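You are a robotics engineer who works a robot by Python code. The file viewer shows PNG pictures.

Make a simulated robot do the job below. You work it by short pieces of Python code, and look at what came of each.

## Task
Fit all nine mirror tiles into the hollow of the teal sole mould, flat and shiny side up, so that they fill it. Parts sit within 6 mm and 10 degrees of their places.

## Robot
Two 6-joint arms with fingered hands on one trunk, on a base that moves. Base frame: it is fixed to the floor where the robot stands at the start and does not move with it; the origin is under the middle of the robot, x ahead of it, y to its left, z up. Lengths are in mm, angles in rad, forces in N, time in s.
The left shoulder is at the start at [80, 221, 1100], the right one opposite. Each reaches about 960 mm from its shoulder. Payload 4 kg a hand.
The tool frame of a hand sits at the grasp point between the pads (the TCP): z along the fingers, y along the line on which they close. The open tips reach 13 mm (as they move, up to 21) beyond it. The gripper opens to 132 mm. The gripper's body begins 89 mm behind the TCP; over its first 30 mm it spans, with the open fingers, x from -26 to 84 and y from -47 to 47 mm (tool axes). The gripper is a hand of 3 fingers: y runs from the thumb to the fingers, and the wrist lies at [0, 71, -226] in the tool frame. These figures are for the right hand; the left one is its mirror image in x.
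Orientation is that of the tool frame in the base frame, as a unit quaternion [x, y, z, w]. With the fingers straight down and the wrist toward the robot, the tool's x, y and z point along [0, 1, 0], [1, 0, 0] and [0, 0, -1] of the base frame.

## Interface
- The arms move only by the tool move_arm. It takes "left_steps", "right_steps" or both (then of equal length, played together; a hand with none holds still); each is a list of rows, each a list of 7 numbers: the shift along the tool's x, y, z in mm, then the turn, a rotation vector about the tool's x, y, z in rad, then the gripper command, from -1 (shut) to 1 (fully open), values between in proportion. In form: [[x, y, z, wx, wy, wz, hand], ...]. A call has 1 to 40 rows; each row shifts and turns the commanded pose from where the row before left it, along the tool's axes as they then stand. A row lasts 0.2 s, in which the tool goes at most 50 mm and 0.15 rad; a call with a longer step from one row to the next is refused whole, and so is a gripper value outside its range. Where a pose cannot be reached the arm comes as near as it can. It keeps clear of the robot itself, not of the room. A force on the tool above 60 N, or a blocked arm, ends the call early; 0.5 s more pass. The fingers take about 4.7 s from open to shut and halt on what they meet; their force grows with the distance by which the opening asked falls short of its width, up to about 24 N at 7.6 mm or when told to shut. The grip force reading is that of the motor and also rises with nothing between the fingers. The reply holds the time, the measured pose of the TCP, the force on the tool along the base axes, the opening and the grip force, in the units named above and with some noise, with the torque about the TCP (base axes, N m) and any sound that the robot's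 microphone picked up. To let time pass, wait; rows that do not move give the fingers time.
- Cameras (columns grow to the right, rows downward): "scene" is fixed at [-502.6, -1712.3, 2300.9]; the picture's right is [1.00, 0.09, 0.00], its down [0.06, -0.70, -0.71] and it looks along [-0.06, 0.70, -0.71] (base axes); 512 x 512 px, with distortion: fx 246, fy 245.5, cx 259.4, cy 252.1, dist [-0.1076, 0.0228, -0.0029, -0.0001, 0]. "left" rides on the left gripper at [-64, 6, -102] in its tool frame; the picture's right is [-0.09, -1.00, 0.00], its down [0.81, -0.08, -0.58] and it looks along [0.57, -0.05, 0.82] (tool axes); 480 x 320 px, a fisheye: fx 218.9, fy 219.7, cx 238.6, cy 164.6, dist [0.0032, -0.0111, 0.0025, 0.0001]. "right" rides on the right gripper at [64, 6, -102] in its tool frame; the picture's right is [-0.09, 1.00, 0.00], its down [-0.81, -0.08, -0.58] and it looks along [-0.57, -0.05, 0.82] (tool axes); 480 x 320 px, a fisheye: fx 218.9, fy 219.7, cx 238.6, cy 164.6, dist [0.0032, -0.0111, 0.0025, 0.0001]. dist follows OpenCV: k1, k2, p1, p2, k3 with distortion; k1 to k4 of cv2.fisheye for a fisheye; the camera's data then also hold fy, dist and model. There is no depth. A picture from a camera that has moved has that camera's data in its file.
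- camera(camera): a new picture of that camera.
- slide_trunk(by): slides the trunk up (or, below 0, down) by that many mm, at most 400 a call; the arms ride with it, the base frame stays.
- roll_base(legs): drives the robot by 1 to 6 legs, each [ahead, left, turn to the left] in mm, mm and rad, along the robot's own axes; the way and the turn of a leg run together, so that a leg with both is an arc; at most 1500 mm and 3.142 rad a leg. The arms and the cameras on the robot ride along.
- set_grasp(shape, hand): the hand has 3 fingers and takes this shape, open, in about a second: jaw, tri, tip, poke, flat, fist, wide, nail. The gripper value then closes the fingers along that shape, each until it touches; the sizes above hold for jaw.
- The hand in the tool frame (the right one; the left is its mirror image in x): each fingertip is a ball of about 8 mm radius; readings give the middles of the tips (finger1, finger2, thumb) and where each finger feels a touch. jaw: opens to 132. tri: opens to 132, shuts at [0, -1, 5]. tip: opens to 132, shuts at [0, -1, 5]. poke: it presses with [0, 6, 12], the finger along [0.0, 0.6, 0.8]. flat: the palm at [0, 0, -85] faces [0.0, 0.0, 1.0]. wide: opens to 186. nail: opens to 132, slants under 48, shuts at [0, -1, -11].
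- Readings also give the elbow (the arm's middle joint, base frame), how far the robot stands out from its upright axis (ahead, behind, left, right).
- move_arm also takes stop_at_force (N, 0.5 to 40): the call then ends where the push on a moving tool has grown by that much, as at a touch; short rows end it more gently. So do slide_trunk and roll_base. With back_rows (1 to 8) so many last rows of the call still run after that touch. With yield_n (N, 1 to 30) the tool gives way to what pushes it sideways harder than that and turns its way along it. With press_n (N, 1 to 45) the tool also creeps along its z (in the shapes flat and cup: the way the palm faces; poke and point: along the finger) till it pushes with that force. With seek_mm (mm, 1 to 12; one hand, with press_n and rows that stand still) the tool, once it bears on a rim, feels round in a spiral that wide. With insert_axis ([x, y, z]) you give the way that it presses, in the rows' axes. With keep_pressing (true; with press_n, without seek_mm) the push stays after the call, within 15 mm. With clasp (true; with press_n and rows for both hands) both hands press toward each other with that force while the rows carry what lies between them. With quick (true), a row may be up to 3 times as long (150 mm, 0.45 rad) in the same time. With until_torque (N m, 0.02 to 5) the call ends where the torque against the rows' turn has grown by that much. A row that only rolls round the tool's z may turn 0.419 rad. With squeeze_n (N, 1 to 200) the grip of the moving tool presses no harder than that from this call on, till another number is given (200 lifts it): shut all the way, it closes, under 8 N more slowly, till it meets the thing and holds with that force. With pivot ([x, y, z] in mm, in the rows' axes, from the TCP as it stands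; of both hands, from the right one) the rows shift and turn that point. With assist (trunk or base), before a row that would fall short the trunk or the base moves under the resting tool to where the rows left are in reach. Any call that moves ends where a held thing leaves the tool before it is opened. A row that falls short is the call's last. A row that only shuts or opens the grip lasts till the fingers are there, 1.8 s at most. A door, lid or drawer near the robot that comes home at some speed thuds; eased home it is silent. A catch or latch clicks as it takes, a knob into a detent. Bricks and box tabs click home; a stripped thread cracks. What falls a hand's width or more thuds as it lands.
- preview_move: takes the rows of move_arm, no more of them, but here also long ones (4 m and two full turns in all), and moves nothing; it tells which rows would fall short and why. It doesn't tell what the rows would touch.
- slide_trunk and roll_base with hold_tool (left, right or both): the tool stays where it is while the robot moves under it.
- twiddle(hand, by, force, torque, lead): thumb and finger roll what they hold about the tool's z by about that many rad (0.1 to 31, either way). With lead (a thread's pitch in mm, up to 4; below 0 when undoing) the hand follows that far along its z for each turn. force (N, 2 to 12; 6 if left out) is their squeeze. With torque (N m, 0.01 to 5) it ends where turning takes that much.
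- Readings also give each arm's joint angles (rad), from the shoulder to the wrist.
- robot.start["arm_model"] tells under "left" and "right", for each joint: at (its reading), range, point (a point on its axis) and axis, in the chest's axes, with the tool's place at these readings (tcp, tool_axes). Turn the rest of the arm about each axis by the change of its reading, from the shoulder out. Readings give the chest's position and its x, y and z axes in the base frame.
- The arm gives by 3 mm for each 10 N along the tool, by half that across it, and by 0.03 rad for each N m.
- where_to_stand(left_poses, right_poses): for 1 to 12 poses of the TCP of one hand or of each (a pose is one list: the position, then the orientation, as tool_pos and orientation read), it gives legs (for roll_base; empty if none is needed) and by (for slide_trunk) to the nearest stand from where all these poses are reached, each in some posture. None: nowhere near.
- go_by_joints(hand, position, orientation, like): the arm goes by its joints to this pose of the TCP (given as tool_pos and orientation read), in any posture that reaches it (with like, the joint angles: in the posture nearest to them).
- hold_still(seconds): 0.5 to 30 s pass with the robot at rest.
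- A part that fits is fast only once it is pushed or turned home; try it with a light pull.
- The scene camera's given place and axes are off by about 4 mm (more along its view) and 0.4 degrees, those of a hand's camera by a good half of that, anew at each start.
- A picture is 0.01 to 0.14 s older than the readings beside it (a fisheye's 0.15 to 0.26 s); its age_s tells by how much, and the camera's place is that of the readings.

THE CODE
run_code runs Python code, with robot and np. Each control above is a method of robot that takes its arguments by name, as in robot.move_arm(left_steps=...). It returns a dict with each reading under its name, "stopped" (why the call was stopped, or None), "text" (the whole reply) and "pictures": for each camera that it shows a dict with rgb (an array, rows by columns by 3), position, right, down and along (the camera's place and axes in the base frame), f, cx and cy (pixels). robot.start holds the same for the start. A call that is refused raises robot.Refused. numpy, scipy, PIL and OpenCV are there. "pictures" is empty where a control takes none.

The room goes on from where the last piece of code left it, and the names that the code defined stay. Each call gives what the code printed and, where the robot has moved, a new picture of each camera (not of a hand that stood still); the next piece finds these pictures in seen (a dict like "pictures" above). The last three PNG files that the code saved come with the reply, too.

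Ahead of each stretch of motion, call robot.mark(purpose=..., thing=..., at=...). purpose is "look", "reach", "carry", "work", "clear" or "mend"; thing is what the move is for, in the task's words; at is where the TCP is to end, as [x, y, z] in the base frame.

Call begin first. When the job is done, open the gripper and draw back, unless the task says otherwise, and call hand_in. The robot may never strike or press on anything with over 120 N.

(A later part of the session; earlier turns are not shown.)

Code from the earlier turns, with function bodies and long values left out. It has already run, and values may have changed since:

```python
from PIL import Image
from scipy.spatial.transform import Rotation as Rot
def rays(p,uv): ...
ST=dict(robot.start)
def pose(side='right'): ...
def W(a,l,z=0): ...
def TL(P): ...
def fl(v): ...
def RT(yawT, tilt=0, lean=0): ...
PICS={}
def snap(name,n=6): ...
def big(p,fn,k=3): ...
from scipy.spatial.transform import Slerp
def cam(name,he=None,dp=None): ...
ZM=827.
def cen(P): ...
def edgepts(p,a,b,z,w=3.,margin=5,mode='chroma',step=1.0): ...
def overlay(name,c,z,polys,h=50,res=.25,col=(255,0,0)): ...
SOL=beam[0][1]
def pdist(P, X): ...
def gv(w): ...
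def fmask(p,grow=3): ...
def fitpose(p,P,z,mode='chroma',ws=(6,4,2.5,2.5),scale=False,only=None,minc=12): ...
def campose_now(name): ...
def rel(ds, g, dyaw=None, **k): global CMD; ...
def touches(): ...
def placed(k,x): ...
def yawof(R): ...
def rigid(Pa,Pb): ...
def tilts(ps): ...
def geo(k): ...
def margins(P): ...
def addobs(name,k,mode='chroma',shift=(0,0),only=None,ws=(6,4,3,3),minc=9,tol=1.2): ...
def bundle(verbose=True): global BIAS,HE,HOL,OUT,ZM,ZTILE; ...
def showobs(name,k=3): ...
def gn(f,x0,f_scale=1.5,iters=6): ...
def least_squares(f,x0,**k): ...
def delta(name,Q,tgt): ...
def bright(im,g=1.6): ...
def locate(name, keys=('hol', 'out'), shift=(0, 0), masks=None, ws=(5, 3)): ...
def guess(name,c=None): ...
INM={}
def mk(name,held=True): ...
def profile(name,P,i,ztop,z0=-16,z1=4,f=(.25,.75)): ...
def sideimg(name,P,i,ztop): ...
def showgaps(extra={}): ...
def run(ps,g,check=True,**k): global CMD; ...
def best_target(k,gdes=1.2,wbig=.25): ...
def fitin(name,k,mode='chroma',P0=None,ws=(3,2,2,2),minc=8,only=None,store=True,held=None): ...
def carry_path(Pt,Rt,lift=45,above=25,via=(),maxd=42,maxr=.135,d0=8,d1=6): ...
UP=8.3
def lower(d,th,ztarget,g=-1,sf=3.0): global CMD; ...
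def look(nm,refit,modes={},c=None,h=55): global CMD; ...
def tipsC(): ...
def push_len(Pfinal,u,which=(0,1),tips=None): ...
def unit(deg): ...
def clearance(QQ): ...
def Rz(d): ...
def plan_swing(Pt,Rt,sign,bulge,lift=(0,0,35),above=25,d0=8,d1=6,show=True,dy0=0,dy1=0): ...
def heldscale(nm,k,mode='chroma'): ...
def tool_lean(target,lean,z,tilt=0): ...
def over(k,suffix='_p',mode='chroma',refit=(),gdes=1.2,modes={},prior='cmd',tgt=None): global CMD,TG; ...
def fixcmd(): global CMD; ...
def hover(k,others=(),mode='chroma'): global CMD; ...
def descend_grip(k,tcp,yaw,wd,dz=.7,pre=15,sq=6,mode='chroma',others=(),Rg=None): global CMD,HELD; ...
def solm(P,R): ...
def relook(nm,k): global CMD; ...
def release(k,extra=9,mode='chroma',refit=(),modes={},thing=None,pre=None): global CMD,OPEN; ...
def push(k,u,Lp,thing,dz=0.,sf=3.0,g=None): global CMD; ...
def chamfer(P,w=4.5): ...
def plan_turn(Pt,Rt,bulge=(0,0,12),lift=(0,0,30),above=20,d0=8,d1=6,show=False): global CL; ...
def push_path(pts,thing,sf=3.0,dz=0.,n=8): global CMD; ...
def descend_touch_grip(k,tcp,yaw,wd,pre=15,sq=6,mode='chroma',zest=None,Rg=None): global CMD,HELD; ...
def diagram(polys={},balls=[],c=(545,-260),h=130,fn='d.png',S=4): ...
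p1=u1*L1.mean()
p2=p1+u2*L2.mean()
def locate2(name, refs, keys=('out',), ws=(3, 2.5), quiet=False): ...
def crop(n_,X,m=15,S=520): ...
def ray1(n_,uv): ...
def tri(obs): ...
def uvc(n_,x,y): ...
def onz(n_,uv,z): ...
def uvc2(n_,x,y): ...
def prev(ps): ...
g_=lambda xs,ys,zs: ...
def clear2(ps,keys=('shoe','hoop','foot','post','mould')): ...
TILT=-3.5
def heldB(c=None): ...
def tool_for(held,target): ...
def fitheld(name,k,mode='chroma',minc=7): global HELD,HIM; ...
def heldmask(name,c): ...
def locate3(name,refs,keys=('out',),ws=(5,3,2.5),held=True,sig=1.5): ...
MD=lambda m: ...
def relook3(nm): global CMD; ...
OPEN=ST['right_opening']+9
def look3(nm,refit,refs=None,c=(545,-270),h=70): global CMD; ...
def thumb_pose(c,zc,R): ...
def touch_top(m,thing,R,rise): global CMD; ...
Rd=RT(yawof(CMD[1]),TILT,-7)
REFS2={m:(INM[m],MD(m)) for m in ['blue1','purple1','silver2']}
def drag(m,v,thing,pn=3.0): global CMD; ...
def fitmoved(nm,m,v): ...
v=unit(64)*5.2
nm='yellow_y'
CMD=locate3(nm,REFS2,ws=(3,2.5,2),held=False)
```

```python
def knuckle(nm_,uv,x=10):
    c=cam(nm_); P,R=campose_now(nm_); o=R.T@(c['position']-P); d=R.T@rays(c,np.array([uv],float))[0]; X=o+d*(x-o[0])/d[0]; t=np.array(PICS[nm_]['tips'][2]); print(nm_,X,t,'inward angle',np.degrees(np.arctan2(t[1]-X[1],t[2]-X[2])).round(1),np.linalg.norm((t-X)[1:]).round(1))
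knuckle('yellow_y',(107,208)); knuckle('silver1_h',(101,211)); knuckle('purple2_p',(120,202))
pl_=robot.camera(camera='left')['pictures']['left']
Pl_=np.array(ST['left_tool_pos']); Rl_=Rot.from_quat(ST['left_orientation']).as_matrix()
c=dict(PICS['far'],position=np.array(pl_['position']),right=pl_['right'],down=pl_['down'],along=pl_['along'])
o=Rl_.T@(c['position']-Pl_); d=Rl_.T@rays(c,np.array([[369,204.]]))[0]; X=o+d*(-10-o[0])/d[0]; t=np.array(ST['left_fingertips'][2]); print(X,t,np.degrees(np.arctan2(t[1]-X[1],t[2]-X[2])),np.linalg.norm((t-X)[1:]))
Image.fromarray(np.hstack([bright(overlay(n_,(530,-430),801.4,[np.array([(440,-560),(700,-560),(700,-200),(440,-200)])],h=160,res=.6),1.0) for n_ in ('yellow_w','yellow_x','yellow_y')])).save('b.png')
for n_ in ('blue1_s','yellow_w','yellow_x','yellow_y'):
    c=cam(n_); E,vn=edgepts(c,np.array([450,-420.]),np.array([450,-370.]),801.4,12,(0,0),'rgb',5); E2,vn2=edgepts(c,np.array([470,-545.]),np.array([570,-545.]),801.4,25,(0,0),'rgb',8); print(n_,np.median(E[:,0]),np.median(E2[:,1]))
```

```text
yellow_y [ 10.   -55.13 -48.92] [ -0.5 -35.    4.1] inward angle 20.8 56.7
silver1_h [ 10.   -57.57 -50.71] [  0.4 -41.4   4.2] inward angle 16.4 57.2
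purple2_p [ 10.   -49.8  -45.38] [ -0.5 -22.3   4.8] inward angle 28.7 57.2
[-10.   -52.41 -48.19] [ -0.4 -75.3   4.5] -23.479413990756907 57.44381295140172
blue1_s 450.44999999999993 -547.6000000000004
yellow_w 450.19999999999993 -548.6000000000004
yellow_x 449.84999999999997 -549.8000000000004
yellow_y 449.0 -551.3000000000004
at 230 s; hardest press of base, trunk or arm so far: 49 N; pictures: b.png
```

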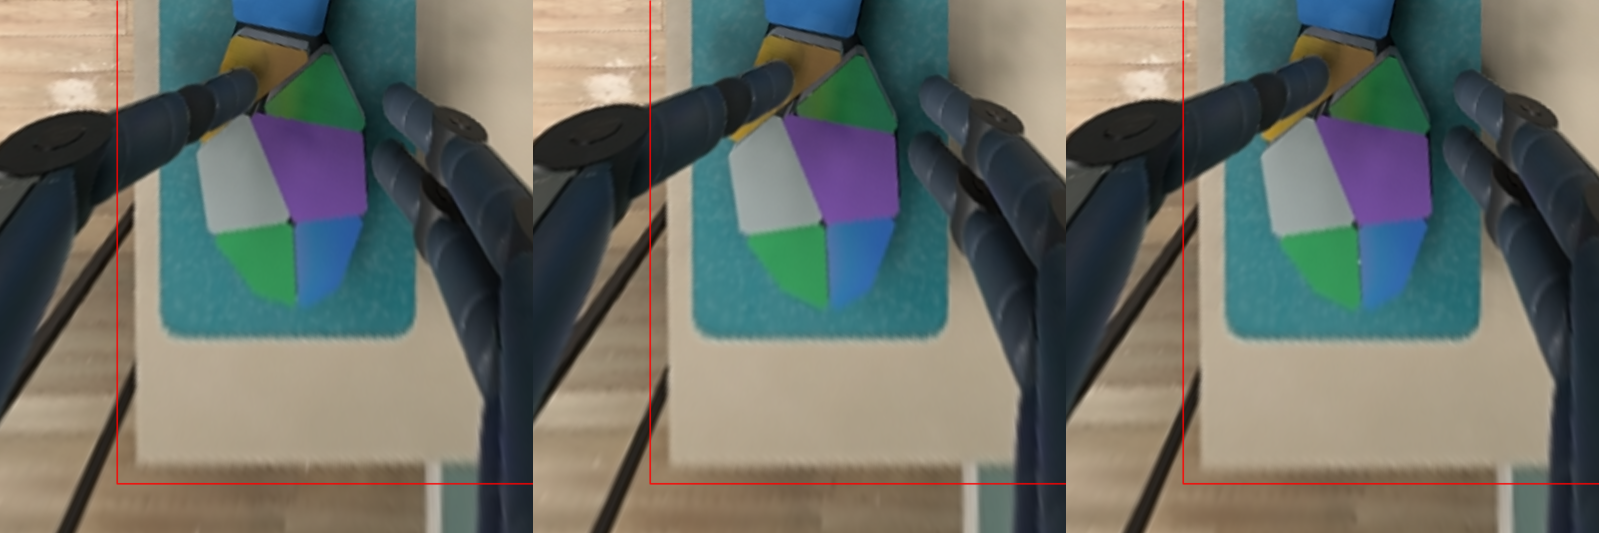

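```python
Rd=RT(-10.6,-1.5,-7); TT=np.array([0,-71.7,4.2])
for m in ('yellow','green2'):
    P_=W(*cen(INM[m]),841)-Rd@TT; print(m,TL(P_),P_[2],solm(P_,Rd))
P0,R0=CMD; Pt=W(*cen(INM['yellow']),ZM+UP+9+3.5)-Rd@TT
robot.mark(purpose='mend',thing='gold mirror tile',at=fl(Pt-[0,0,3.5]))
sl=Slerp([0,1],Rot.from_matrix([R0,Rd])); ps=[CMD,(P0+[0,0,4],R0)]; gs=[gv(OPEN)]
N=13
for i in range(1,N+1):
    u=i/N; v=u*u*(3-2*u); P=P0+[0,0,7]+(Pt+[0,0,2]-P0-[0,0,7])*v; ps.append((P,sl(v).as_matrix())); gs.append(gv(min(125,OPEN+(125-OPEN)*(i+1)/N)))
ps.append((Pt,Rd)); OPEN=125; gs.append(gv(OPEN))
print(prev(ps)); run(ps,gs); CMD=ps[-1]; c0=CMD; z0=pose()[0][2]
r=rel([(0,0,-.8)]*10,gv(OPEN),stop_at_force=2.0); CMD=(c0[0]+[0,0,pose()[0][2]-z0],c0[1]); touches()
look3('yellow_z',['yellow'],REFS2,c=(545,-300)); print(tipsC(),cen(INM['yellow']))
```

```text
yellow [ 598.49 -311.47] 853.9023029464777 [ 1.12  0.32  0.    0.99 -0.23 -1.84 -0.36]
green2 [ 631.58 -321.42] 853.9023029464777 [ 1.1   0.45  0.    0.78 -0.21 -1.77 -0.33]
every row is in reach
t 233.4 stop None tcp [ 598.82 -306.32] 854.1 yaw -11.0 z [ 6.8 -3. ] F [-0.2, 0.4, -0.3] open 125.7 grip 0.0 q [ 1.11  0.3   0.    1.03 -0.21 -1.85 -0.34]
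t 235.2 stop stopped in row 7 (right hand): the force on the tool changed by as much as was asked; the commanded pose now lies on the row's line, as far along as the tool got tcp [ 599.55 -306.92] 852.7 yaw -11.2 z [ 6.6 -2.9] F [1.0, 0.5, 0.9] open 125.7 grip 0.2 q [ 1.11  0.3   0.    1.01 -0.21 -1.85 -0.34]
{'right_touch': [None, None, [-0.5, -72.8, 12.0]]} [[12.1, 71.2, 5.0], [-11.5, 71.0, 5.7], [0.5, -71.7, 4.3]] [0.02, 0.05, -0.01]
located3 [ 599.73 -311.08] 852.51 -10.52 dp-dp0 [ 1.26 -0.33 -3.47 -0.39 -0.97 -1.69] med 0.15 [92, 97, 67, 141]
yellow off its place [-1.02 -4.06] -3.11 deg; scale 0.010 [10 18 19] 0.1
purple2/hol12 [2.3 2.2]; purple2/hol13 [3.  2.2]; purple2/hol14 [1.4 1.2]; purple2/hol0 [0.8 0.9]; purple2/silver1 [-0.1  0. ]; silver1/hol10 [0.3 0.6]; silver1/hol11 [ 0.1 -0.2]; silver1/blue1 [2.8 2.3]; blue1/hol1 [0.7 0.8]; blue1/hol10 [1.6 1.2]; blue1/yellow [4.5 6.2]; yellow/hol2 [ 2.2 -0.7]; yellow/green2 [4.7 2.4]; yellow/silver2 [2.1 0.5]; green2/hol9 [-0.2  0.2]; green2/purple1 [-0.3 -0.3]; silver2/hol3 [0.6 1. ]; silver2/purple1 [-0.1  0. ]; silver2/green1 [-0.1 -0.3]; purple1/hol8 [1.4 1.7]; purple1/blue2 [-1.3 -1. ]; blue2/hol7 [0.7 1.1]; blue2/hol6 [0.6 0.8]; blue2/green1 [0.  0.1]; green1/hol5 [1.  1.1]; green1/hol4 [1.  1.5]
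[[ 672.03 -312.33  855.98]
 [ 667.54 -335.51  855.87]
 [ 530.36 -297.81  839.43]] [ 528.95 -298.66]
at 235 s; hardest press of base, trunk or arm so far: 49 N; pictures: scene, right, a.png, b.png
```

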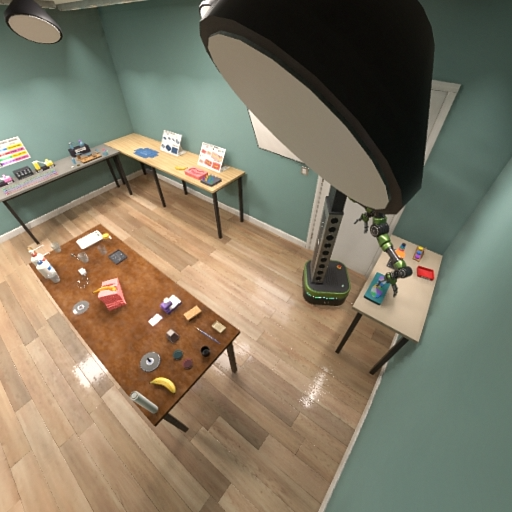

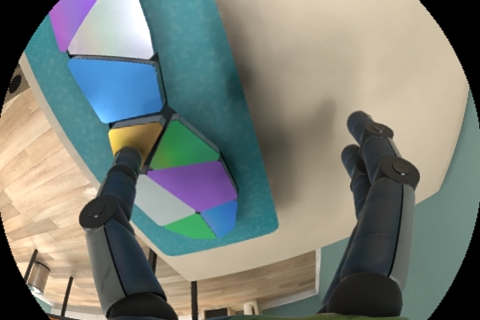

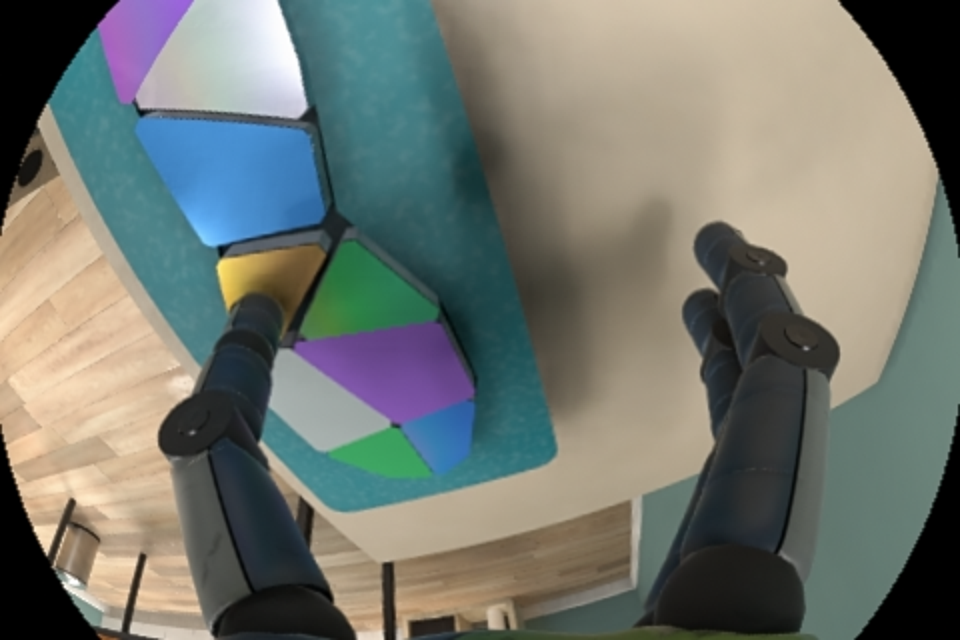

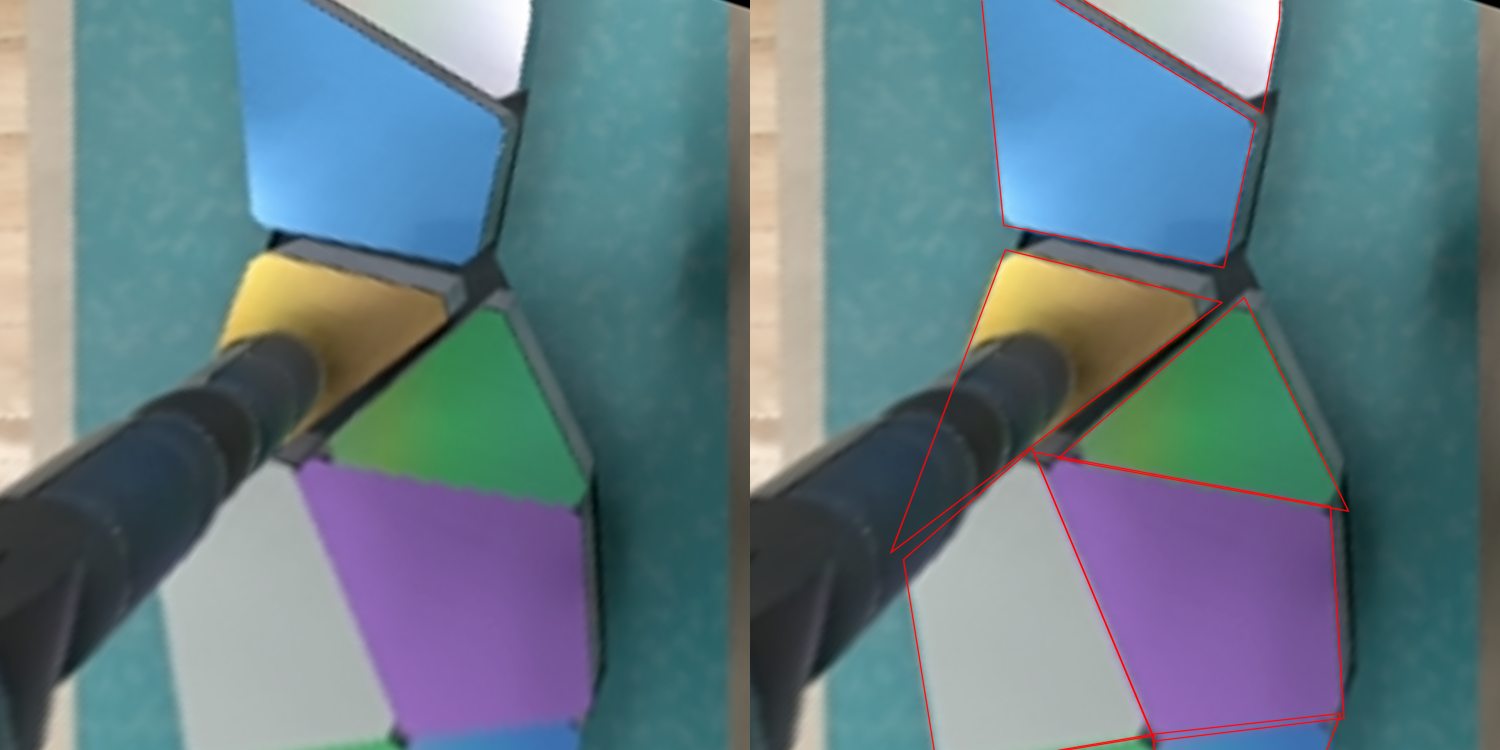

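```python
v=unit(71)*5.0
r=drag('yellow',v,'gold mirror tile',pn=1.5)
nm='yellow_zz'; p=snap(nm,6); guess(nm); CMD=locate3(nm,REFS2,ws=(3,2.5,2),held=False); fitmoved(nm,'yellow',v)
look3(nm,['yellow','green2'],REFS2,c=(545,-300)); print(tipsC())
```

```text
t 236.9 stop None tcp [ 600.77 -300.96] 853.2 yaw -10.9 z [ 6.7 -2.9] F [-0.9, -1.4, 1.7] open 125.8 grip 0.0 q [ 1.1   0.3   0.    1.02 -0.21 -1.85 -0.33]
{'right_touch': [None, None, [0.6, -72.7, 11.5]]} [[12.1, 71.2, 5.0], [-11.5, 71.0, 5.7], [-0.3, -71.0, 4.2]] [0.06, 0.07, 0.08]
located3 [ 600.64 -307.17] 852.61 -10.39 dp-dp0 [-1.05 -0.31 -0.4  -0.09  0.16  2.1 ] med 0.14 [92, 97, 68, 144]
yellow 0 [-0.85 -3.71] -2.9 50 0.1
yellow 0.5 [-0.85 -3.71] -2.9 50 0.1
yellow 1 [1.32 1.22] -8.4 45 0.79
located3 [ 600.64 -307.17] 852.6 -10.39 dp-dp0 [-0.    0.01 -0.01 -0.09  0.08  0.1 ] med 0.14 [92, 97, 68, 144]
yellow off its place [-0.84 -3.71] -2.92 deg; scale 0.011 [ 9 22 19] 0.1
green2 off its place [ 3.39 -4.58] 0.71 deg; scale 0.007 [21 26 20] 0.1
purple2/hol12 [2.3 2.2]; purple2/hol13 [3.  2.2]; purple2/hol14 [1.4 1.2]; purple2/hol0 [0.8 0.9]; purple2/silver1 [-0.1  0. ]; silver1/hol10 [0.3 0.6]; silver1/hol11 [ 0.1 -0.2]; silver1/blue1 [2.8 2.3]; blue1/hol1 [0.7 0.8]; blue1/hol10 [1.6 1.2]; blue1/yellow [4.2 5.8]; yellow/hol2 [ 2.2 -0.5]; yellow/green2 [5.  2.8]; yellow/silver2 [2.1 0.6]; green2/hol9 [-0.3  0.1]; green2/purple1 [-0.4 -0.3]; silver2/hol3 [0.6 1. ]; silver2/purple1 [-0.1  0. ]; silver2/green1 [-0.1 -0.3]; purple1/hol8 [1.4 1.7]; purple1/blue2 [-1.3 -1. ]; blue2/hol7 [0.7 1.1]; blue2/hol6 [0.6 0.8]; blue2/green1 [0.  0.1]; green1/hol5 [1.  1.1]; green1/hol4 [1.  1.5]
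[[ 672.94 -308.26  856.06]
 [ 668.5  -331.45  855.96]
 [ 531.76 -294.96  839.73]]
at 237 s; hardest press of base, trunk or arm so far: 49 N; pictures: scene, right, a.png, b.png
```

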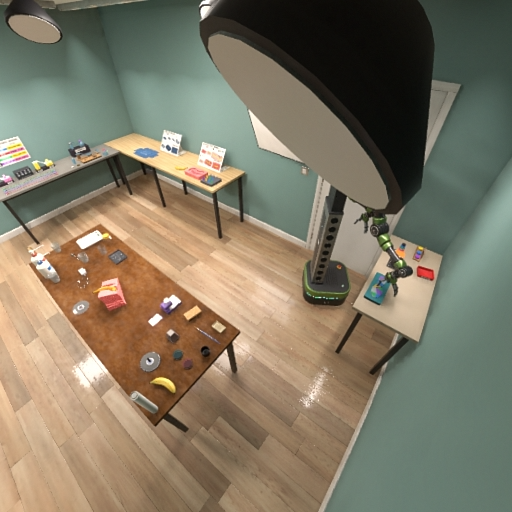

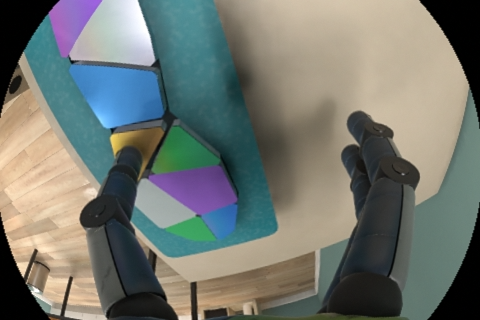

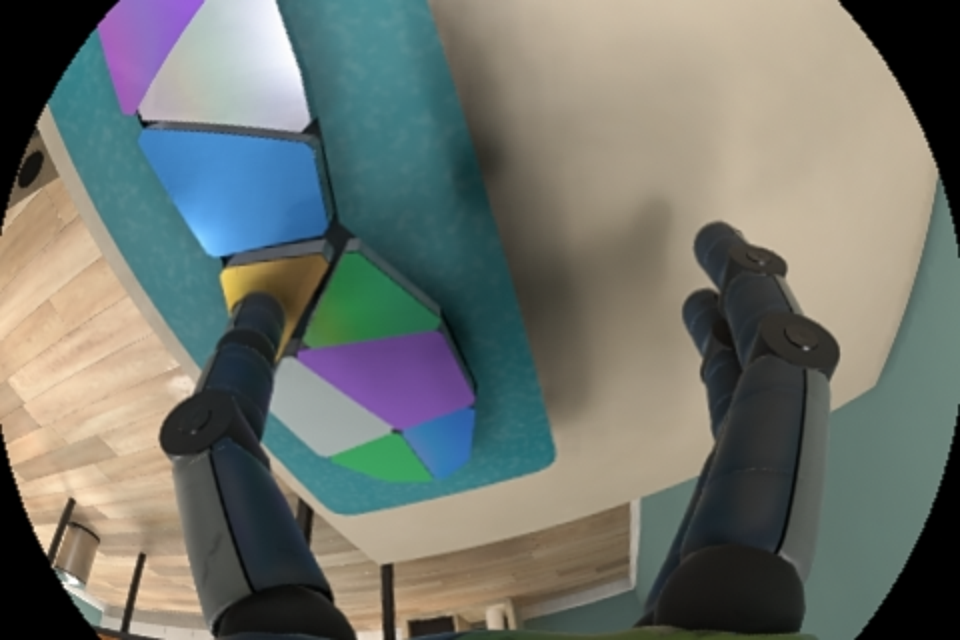

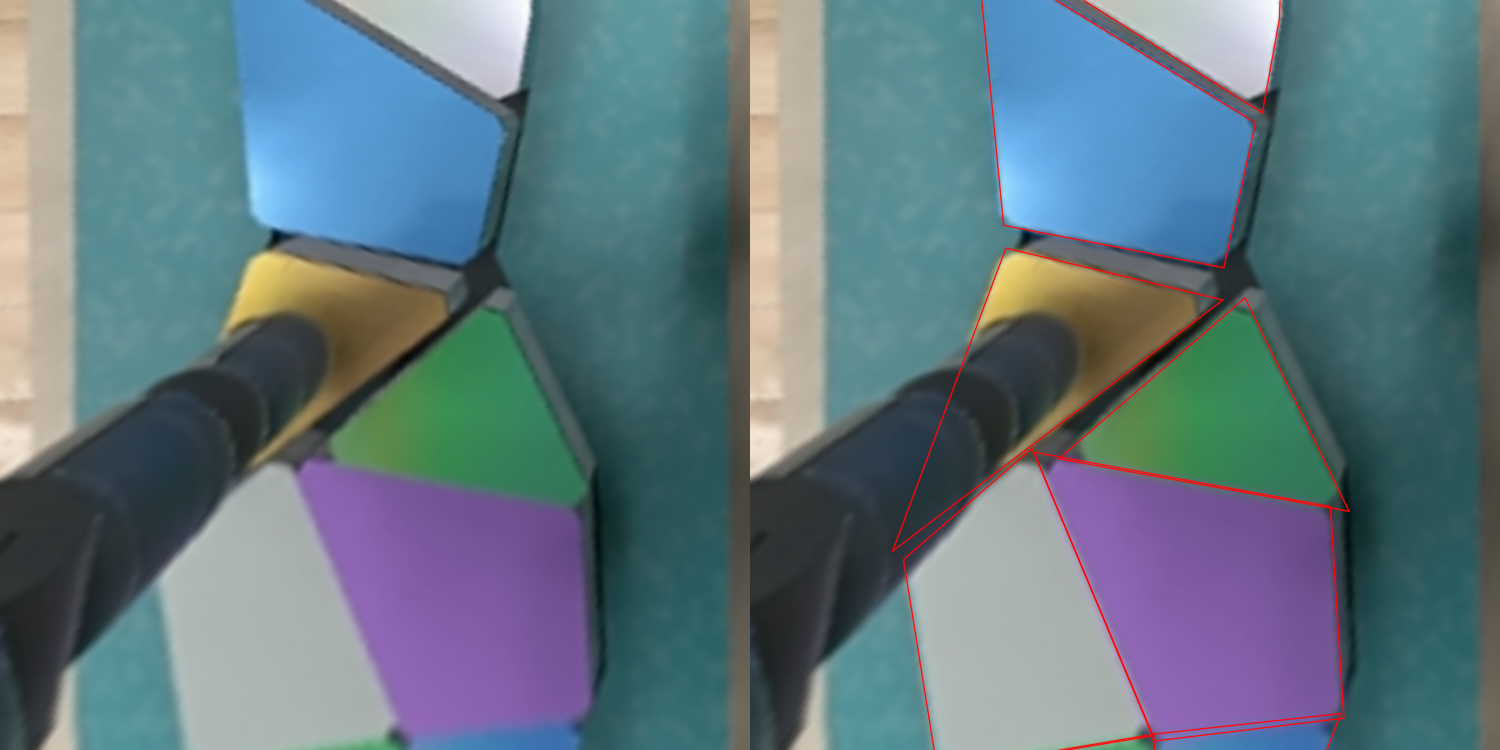

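```python
Cy,Cg=chamfer(INM['yellow']),chamfer(INM['green2']); vy=Cy[np.argmin(Cy[:,0])]; vg=Cg[np.argmax(Cg[:,0])]; print(vy,vg)
by=vy+7.6*unit(198); bg=vg+7.6*unit(-6)
print(pdist(chamfer(INM['silver2']),by+np.arange(0,4.1,1)[:,None]*unit(55))[0],pdist(chamfer(INM['purple1']),bg+np.arange(0,5.1,1)[:,None]*unit(142))[0])
sy,sg=by+3.5*unit(195),bg+3.5*unit(-5); dv=sg-sy; Dd=np.linalg.norm(dv); yawn=np.degrees(np.arctan2(dv[1],dv[0])+np.arcsin(12/Dd)); span=np.sqrt(Dd**2-144); OP2=span-17
Rn=RT(yawn,0,0); Pn=W(*sy,834.3)-Rn@np.array([0,-span/2-.5,4.2]); print(yawn,OP2,TL(Pn),Pn[2],solm(Pn,Rn))
f1=TL(Pn+Rn@np.array([12,span/2-.5,5]))
diagram({},[sy,sg,by,bg,f1],c=(545,-310),h=70,S=6)
```

```text
[ 504.37 -325.21] [ 584.58 -320.89]
[ 9.35  9.58  9.83 10.07 10.32] [10.07  9.73  9.49  9.31  9.13  8.95]
10.387268743411775 84.36181296268732 [ 544.1  -319.24] 838.5 [ 1.13  0.26  0.    1.01 -0.47 -1.79 -0.73]
at 237 s; hardest press of base, trunk or arm so far: 49 N; pictures: d.png
```

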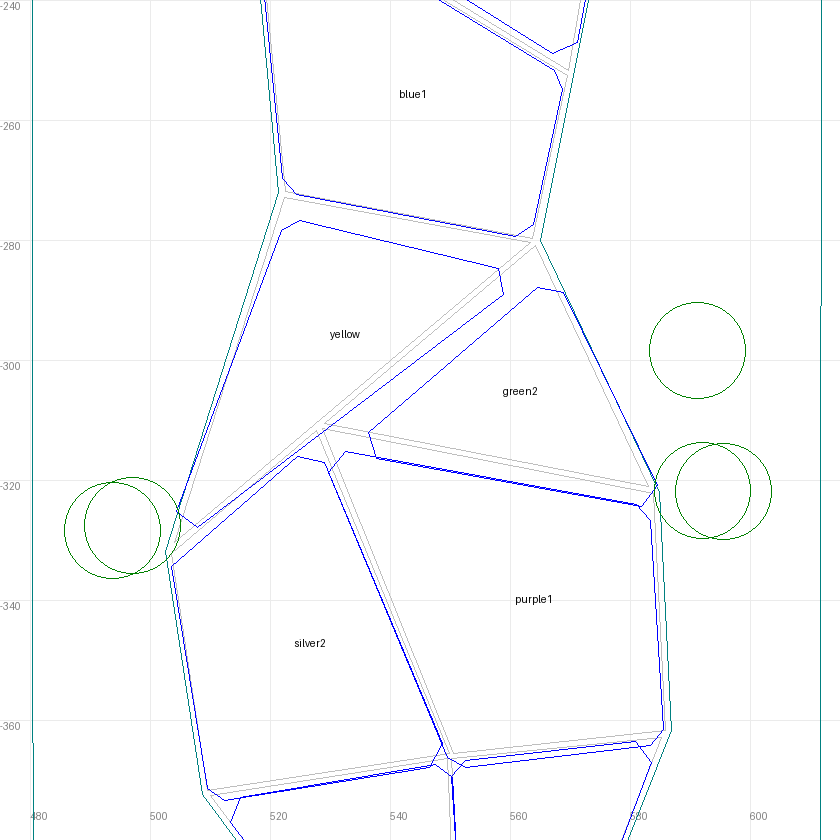

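```python
P0,R0=CMD; Pt=Pn+[0,0,10.5]
robot.mark(purpose='mend',thing='gold and green mirror tiles',at=fl(Pn))
sl=Slerp([0,1],Rot.from_matrix([R0,Rn])); ps=[CMD,(P0+[0,0,4],R0)]; gs=[gv(OPEN)]
N=8
for i in range(1,N+1):
    u=i/N; v=u*u*(3-2*u); ps.append((P0+[0,0,7]+(Pt+[0,0,2]-P0-[0,0,7])*v,sl(v).as_matrix())); gs.append(gv(max(85,125-40*(i+1)/N)))
ps.append((Pt,Rn)); OPEN=85; gs.append(gv(OPEN))
print(prev(ps)); run(ps,gs); CMD=ps[-1]
REFS3={m:(INM[m],MD(m)) for m in ['blue1','purple1','silver2']}
look3('nudge_a',['yellow','green2'],REFS3,c=(545,-315)); print(tipsC(),sg,sy)
```

```text
every row is in reach
t 239.3 stop None tcp [ 542.37 -312.1 ] 848.9 yaw 9.8 z [ 0.1 -0. ] F [0.8, 0.2, 0.5] open 84.9 grip 0.2 q [ 1.12  0.22  0.    1.09 -0.46 -1.84 -0.73]
located3 [ 543.7  -317.32] 850.09 10.41 dp-dp0 [ 0.68  1.84  1.09  0.26 -1.85  0.35] med 0.27 [70, 97, 84, 129]
yellow off its place [-1.21 -3.9 ] -2.54 deg; scale 0.005 [29 38 19] 0.1
green2 off its place [ 3.2  -4.47] 0.73 deg; scale 0.009 [21 26 20] 0.1
purple2/hol12 [2.3 2.2]; purple2/hol13 [3.  2.2]; purple2/hol14 [1.4 1.2]; purple2/hol0 [0.8 0.9]; purple2/silver1 [-0.1  0. ]; silver1/hol10 [0.3 0.6]; silver1/hol11 [ 0.1 -0.2]; silver1/blue1 [2.8 2.3]; blue1/hol1 [0.7 0.8]; blue1/hol10 [1.6 1.2]; blue1/yellow [4.5 5.9]; yellow/hol2 [ 1.8 -0.6]; yellow/green2 [4.8 2.9]; yellow/silver2 [2.  0.7]; green2/hol9 [-0.1  0.3]; green2/purple1 [-0.3 -0.2]; silver2/hol3 [0.6 1. ]; silver2/purple1 [-0.1  0. ]; silver2/green1 [-0.1 -0.3]; purple1/hol8 [1.4 1.7]; purple1/blue2 [-1.3 -1. ]; blue2/hol7 [0.7 1.1]; blue2/hol6 [0.6 0.8]; blue2/green1 [0.  0.1]; green1/hol5 [1.  1.1]; green1/hol4 [1.  1.5]
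[[ 590.92 -296.44  845.28]
 [ 596.08 -319.59  844.76]
 [ 493.81 -326.28  845.71]] [ 595.62 -321.99] [ 493.76 -328.47]
at 239 s; hardest press of base, trunk or arm so far: 49 N; pictures: scene, right, a.png, b.png
```

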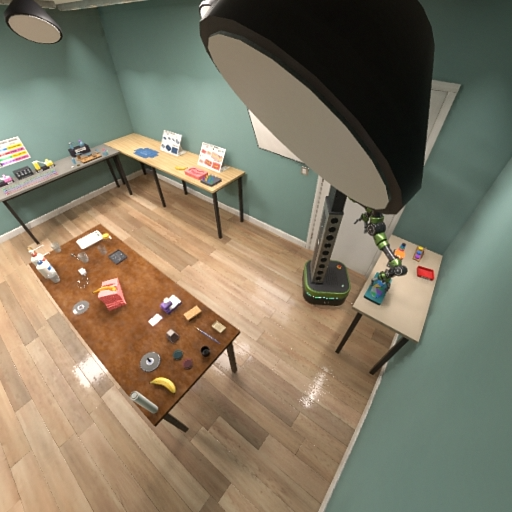

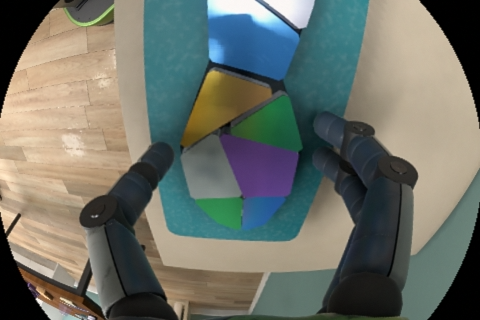

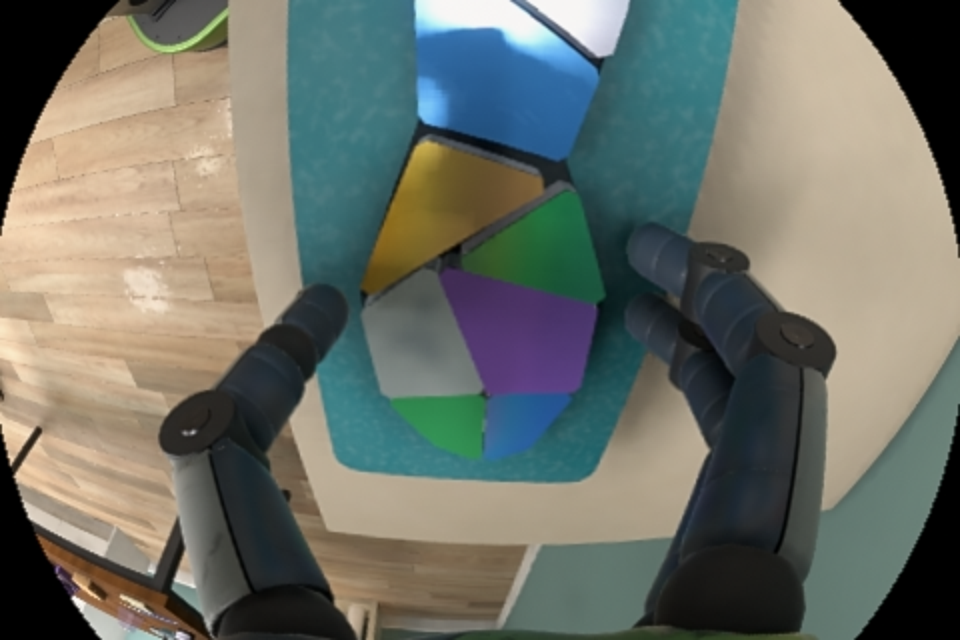

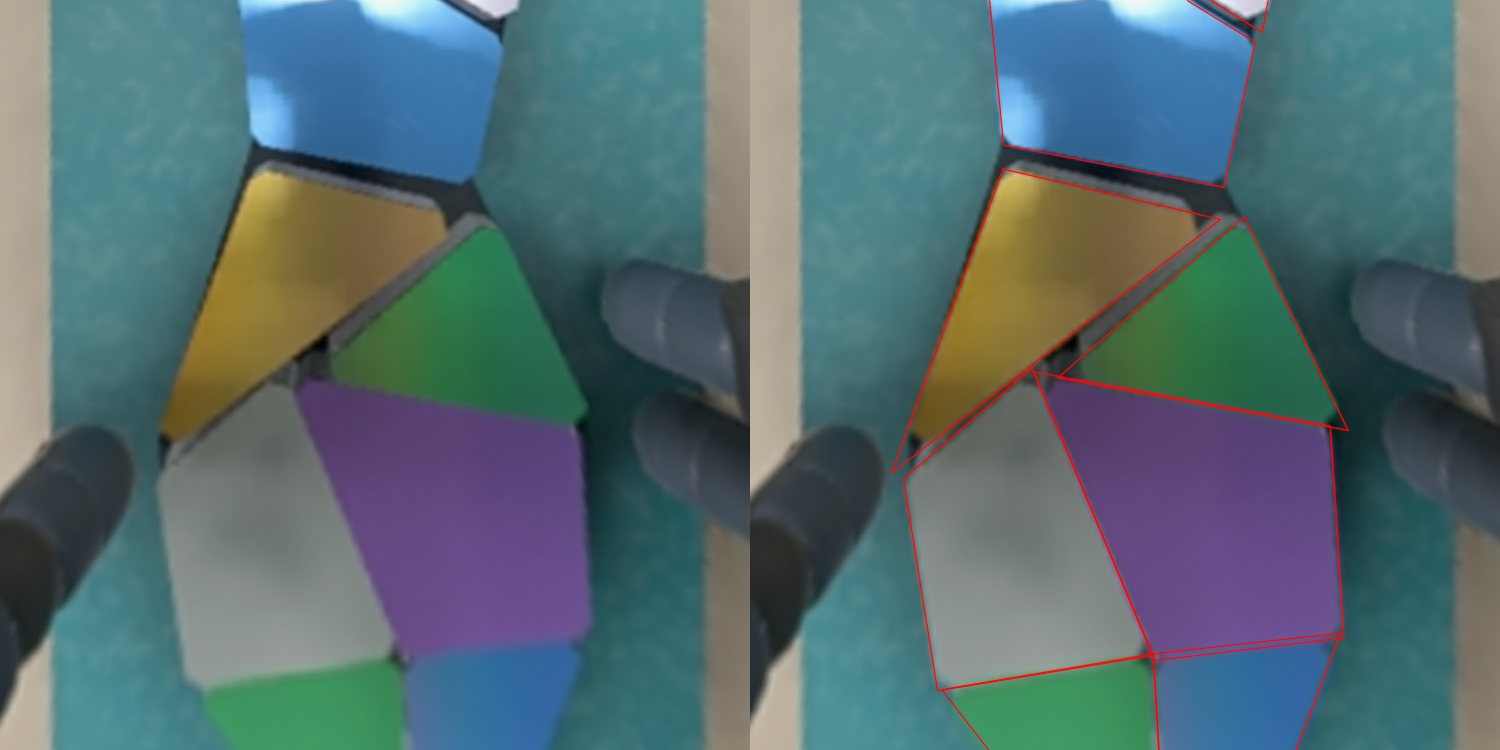

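```python
r=lower(np.array([-.3,-3.6]),0,838.6)
nm='nudge_b'; p=snap(nm,6); guess(nm); CMD=locate3(nm,REFS3,ws=(3,2.5,2),held=False); tp=tipsC(); print(tp)
Cy=chamfer(INM['yellow']); vy=Cy[np.argmin(Cy[:,0])]; by=vy+7.6*unit(201)
p1=by-tp[2,:2]; p2=p1+3.8*unit(55); print(p1,p2); assert np.linalg.norm(p1)<6 and 832<tp[2,2]<836
push_path(np.array([p1,p2]),'gold mirror tile',dz=float(np.clip(834-tp[2,2],-1.2,0)))
nm='nudge_c'; p=snap(nm,6); guess(nm); CMD=locate3(nm,REFS3,ws=(3,2.5,2),held=False); fitmoved(nm,'yellow',3.5*unit(50))
look3(nm,['yellow','green2'],REFS3,c=(545,-315)); print(tipsC())
```

```text
t 240.9 stop stopped in row 5 (right hand): the force on the tool changed by as much as was asked; the commanded pose now lies on the row's line, as far along as the tool got tcp [ 543.1  -314.59] 843.4 yaw 9.8 z [ 0.1 -0. ] F [0.5, 1.0, 3.3] open 57.7 grip 0.1 q [ 1.13  0.24  0.    1.06 -0.46 -1.82 -0.73]
located3 [ 543.9  -319.98] 843.83 10.3 dp-dp0 [ 0.92  0.53  0.43 -1.46 -0.52 -1.85] med 0.39 [62, 90, 70, 122]
[[ 580.51 -301.54  839.53]
 [ 584.27 -323.92  839.34]
 [ 508.58 -326.91  839.84]]
[-11.51  -1.38] [-9.33  1.73]
Traceback (most recent call last):
  File "code148", line 4, in <module>
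    p1=by-tp[2,:2]; p2=p1+3.8*unit(55); print(p1,p2); assert np.linalg.norm(p1)<6 and 832<tp[2,2]<836
                                                             ^^^^^^^^^^^^^^^^^^^^^^^^^^^^^^^^^^^^^^^^
AssertionError
at 245 s; hardest press of base, trunk or arm so far: 49 N; pictures: scene, right
```

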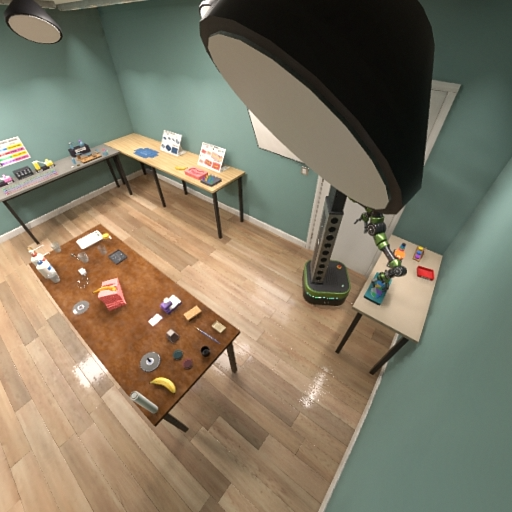

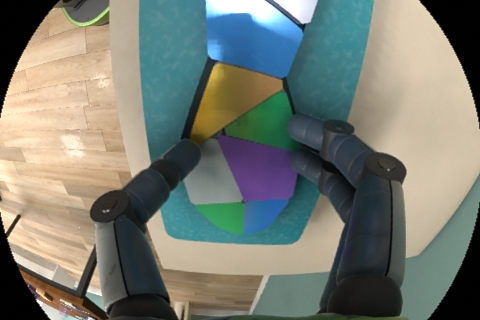

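```python
touches(); print(ST['right_opening'],ST['right_force'])
nm='nudge_b'; p=snap(nm,6); guess(nm); big(p,'a.png',2)
CMD=locate3(nm,{m:(INM[m],MD(m)) for m in ['blue1','silver1']},ws=(3,2.5,2),held=False)
Image.fromarray(np.hstack([bright(overlay(nm,(545,-315),ZM+UP,[],h=70,res=70/375),1.3),bright(overlay(nm,(545,-315),ZM+UP,list(INM.values()),h=70,res=70/375),1.3)])).save('b.png')
```

```text
{'right_touch': [None, [-12.5, 36.7, 11.6], [-2.5, -37.1, 13.3]]} [[11.6, 39.3, 4.4], [-11.1, 39.0, 4.6], [-0.5, -36.0, 3.9]] [-0.02, -0.01, -0.01]
57.7 [0.5, 1.0, 3.3]
located3 [ 543.54 -320.01] 843.75 10.22 dp-dp0 [-0.32  0.16 -0.08  0.04 -1.72 -1.47] med 0.26 [63, 16, 123]
at 250 s; hardest press of base, trunk or arm so far: 49 N; pictures: a.png, b.png
```

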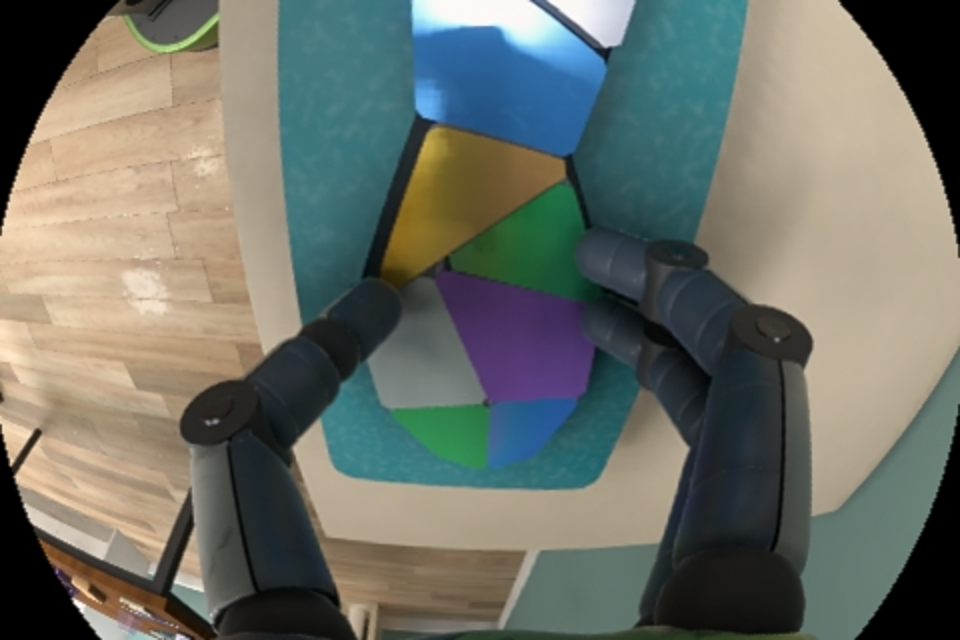

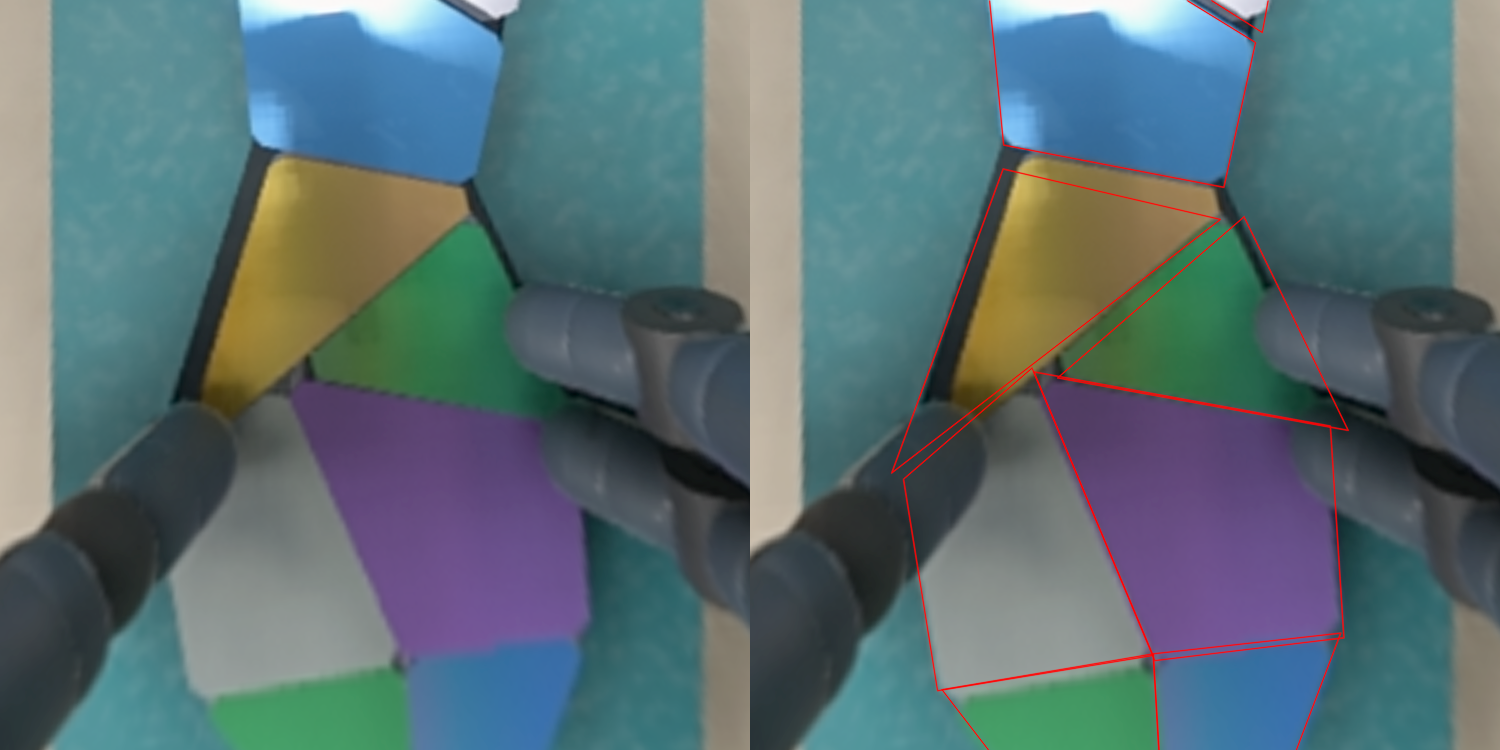

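```python
OPEN=57.7
robot.mark(purpose='clear',thing='mirror tiles',at=fl(CMD[0]+[0,0,16]))
r=rel([(0,0,2),(0,0,4),(0,0,6),(0,0,4)],[gv(OPEN),gv(OPEN),gv(64),gv(70)]); OPEN=70
nm='nudge_d'; p=snap(nm,6); guess(nm); big(p,'a.png',2)
CMD=locate3(nm,{m:(INM[m],MD(m)) for m in ['blue1','silver1','blue2','green1']},ws=(3,2.5,2),held=False)
fitmoved(nm,'yellow',(4.8,3.5)); fitmoved(nm,'green2',(-3.5,1))
for m in INM:
    if m!='purple2': fitin(nm,m,MD(m),store=m in('yellow','green2','purple1','silver2'))
showgaps()
Image.fromarray(np.hstack([bright(overlay(nm,(545,-315),ZM+UP,[],h=100,res=100/400),1.2),bright(overlay(nm,(545,-315),ZM+UP,list(INM.values()),h=100,res=100/400),1.2)])).save('b.png')
```

```text
t 251.6 stop None tcp [ 544.89 -315.  ] 860.0 yaw 9.8 z [ 0.1 -0. ] F [0.4, 0.0, -0.2] open 69.6 grip 0.1 q [ 1.13  0.22  0.    1.14 -0.47 -1.87 -0.76]
located3 [ 543.7  -321.51] 857.72 10.18 dp-dp0 [-0.67 -1.35 -2.03 -3.02 -2.91 -0.61] med 0.45 [63, 16, 63, 63, 122]
yellow 0 [-2.77 -5.74] 0.0 65 0.01
yellow 0.5 [ 3.64 -0.14] 0.2 86 0.12
yellow 1 [ 3.63 -0.13] 0.2 86 0.1
green2 0 [-0.92 -3.17] 1.3 67 0.15
green2 0.5 [-0.97 -3.16] 1.3 67 0.19
green2 1 [-0.97 -3.16] 1.3 67 0.19
blue2 off its place [ 0.08 -0.38] 0.98 deg; scale -0.005 [18 15 21  9] 0.1
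green1 off its place [ 1.19 -1.86] 1.71 deg; scale -0.007 [ 9 20 18 16] 0.1
silver2 off its place [-0.77 -3.45] 2.23 deg; scale -0.008 [21 20 31 14] 0.2
purple1 off its place [-2.32 -1.84] 1.95 deg; scale -0.002 [17 20 29 31] 0.1
green2 off its place [-0.97 -3.16] 1.32 deg; scale 0.013 [21 26 20] 0.2
yellow off its place [-2.77 -5.76] 0.03 deg; scale 0.000 [29 36] 0.01
silver1 off its place [0.88 1.31] 0.13 deg; scale -0.015 [7 0 0 9] 0.01
blue1 off its place [-0.54 -0.04] 0.14 deg; scale 0.003 [13 16 22 12] 0.1
purple2/hol12 [2.3 2.2]; purple2/hol13 [3.  2.2]; purple2/hol14 [1.4 1.2]; purple2/hol0 [0.8 0.9]; purple2/silver1 [-0.1  0. ]; silver1/hol10 [0.3 0.6]; silver1/hol11 [ 0.1 -0.2]; silver1/blue1 [2.8 2.3]; blue1/hol1 [0.7 0.8]; blue1/hol10 [1.6 1.2]; blue1/yellow [7.  6.8]; yellow/hol2 [0.2 0.2]; yellow/green2 [ 0.7 -0.1]; yellow/silver2 [ 0.5 -0.4]; green2/hol9 [2.8 3.6]; green2/purple1 [ 0.3 -0.1]; silver2/hol3 [-0.8  0.5]; silver2/purple1 [-0.4  0. ]; silver2/green1 [-1.8 -1. ]; purple1/hol8 [2.7 3.7]; purple1/blue2 [-0.6  0.3]; blue2/hol7 [0.7 1.1]; blue2/hol6 [0.6 0.8]; blue2/green1 [0.  0.1]; green1/hol5 [1.  1.1]; green1/hol4 [1.  1.5]
at 252 s; hardest press of base, trunk or arm so far: 49 N; pictures: scene, right, a.png, b.png
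```

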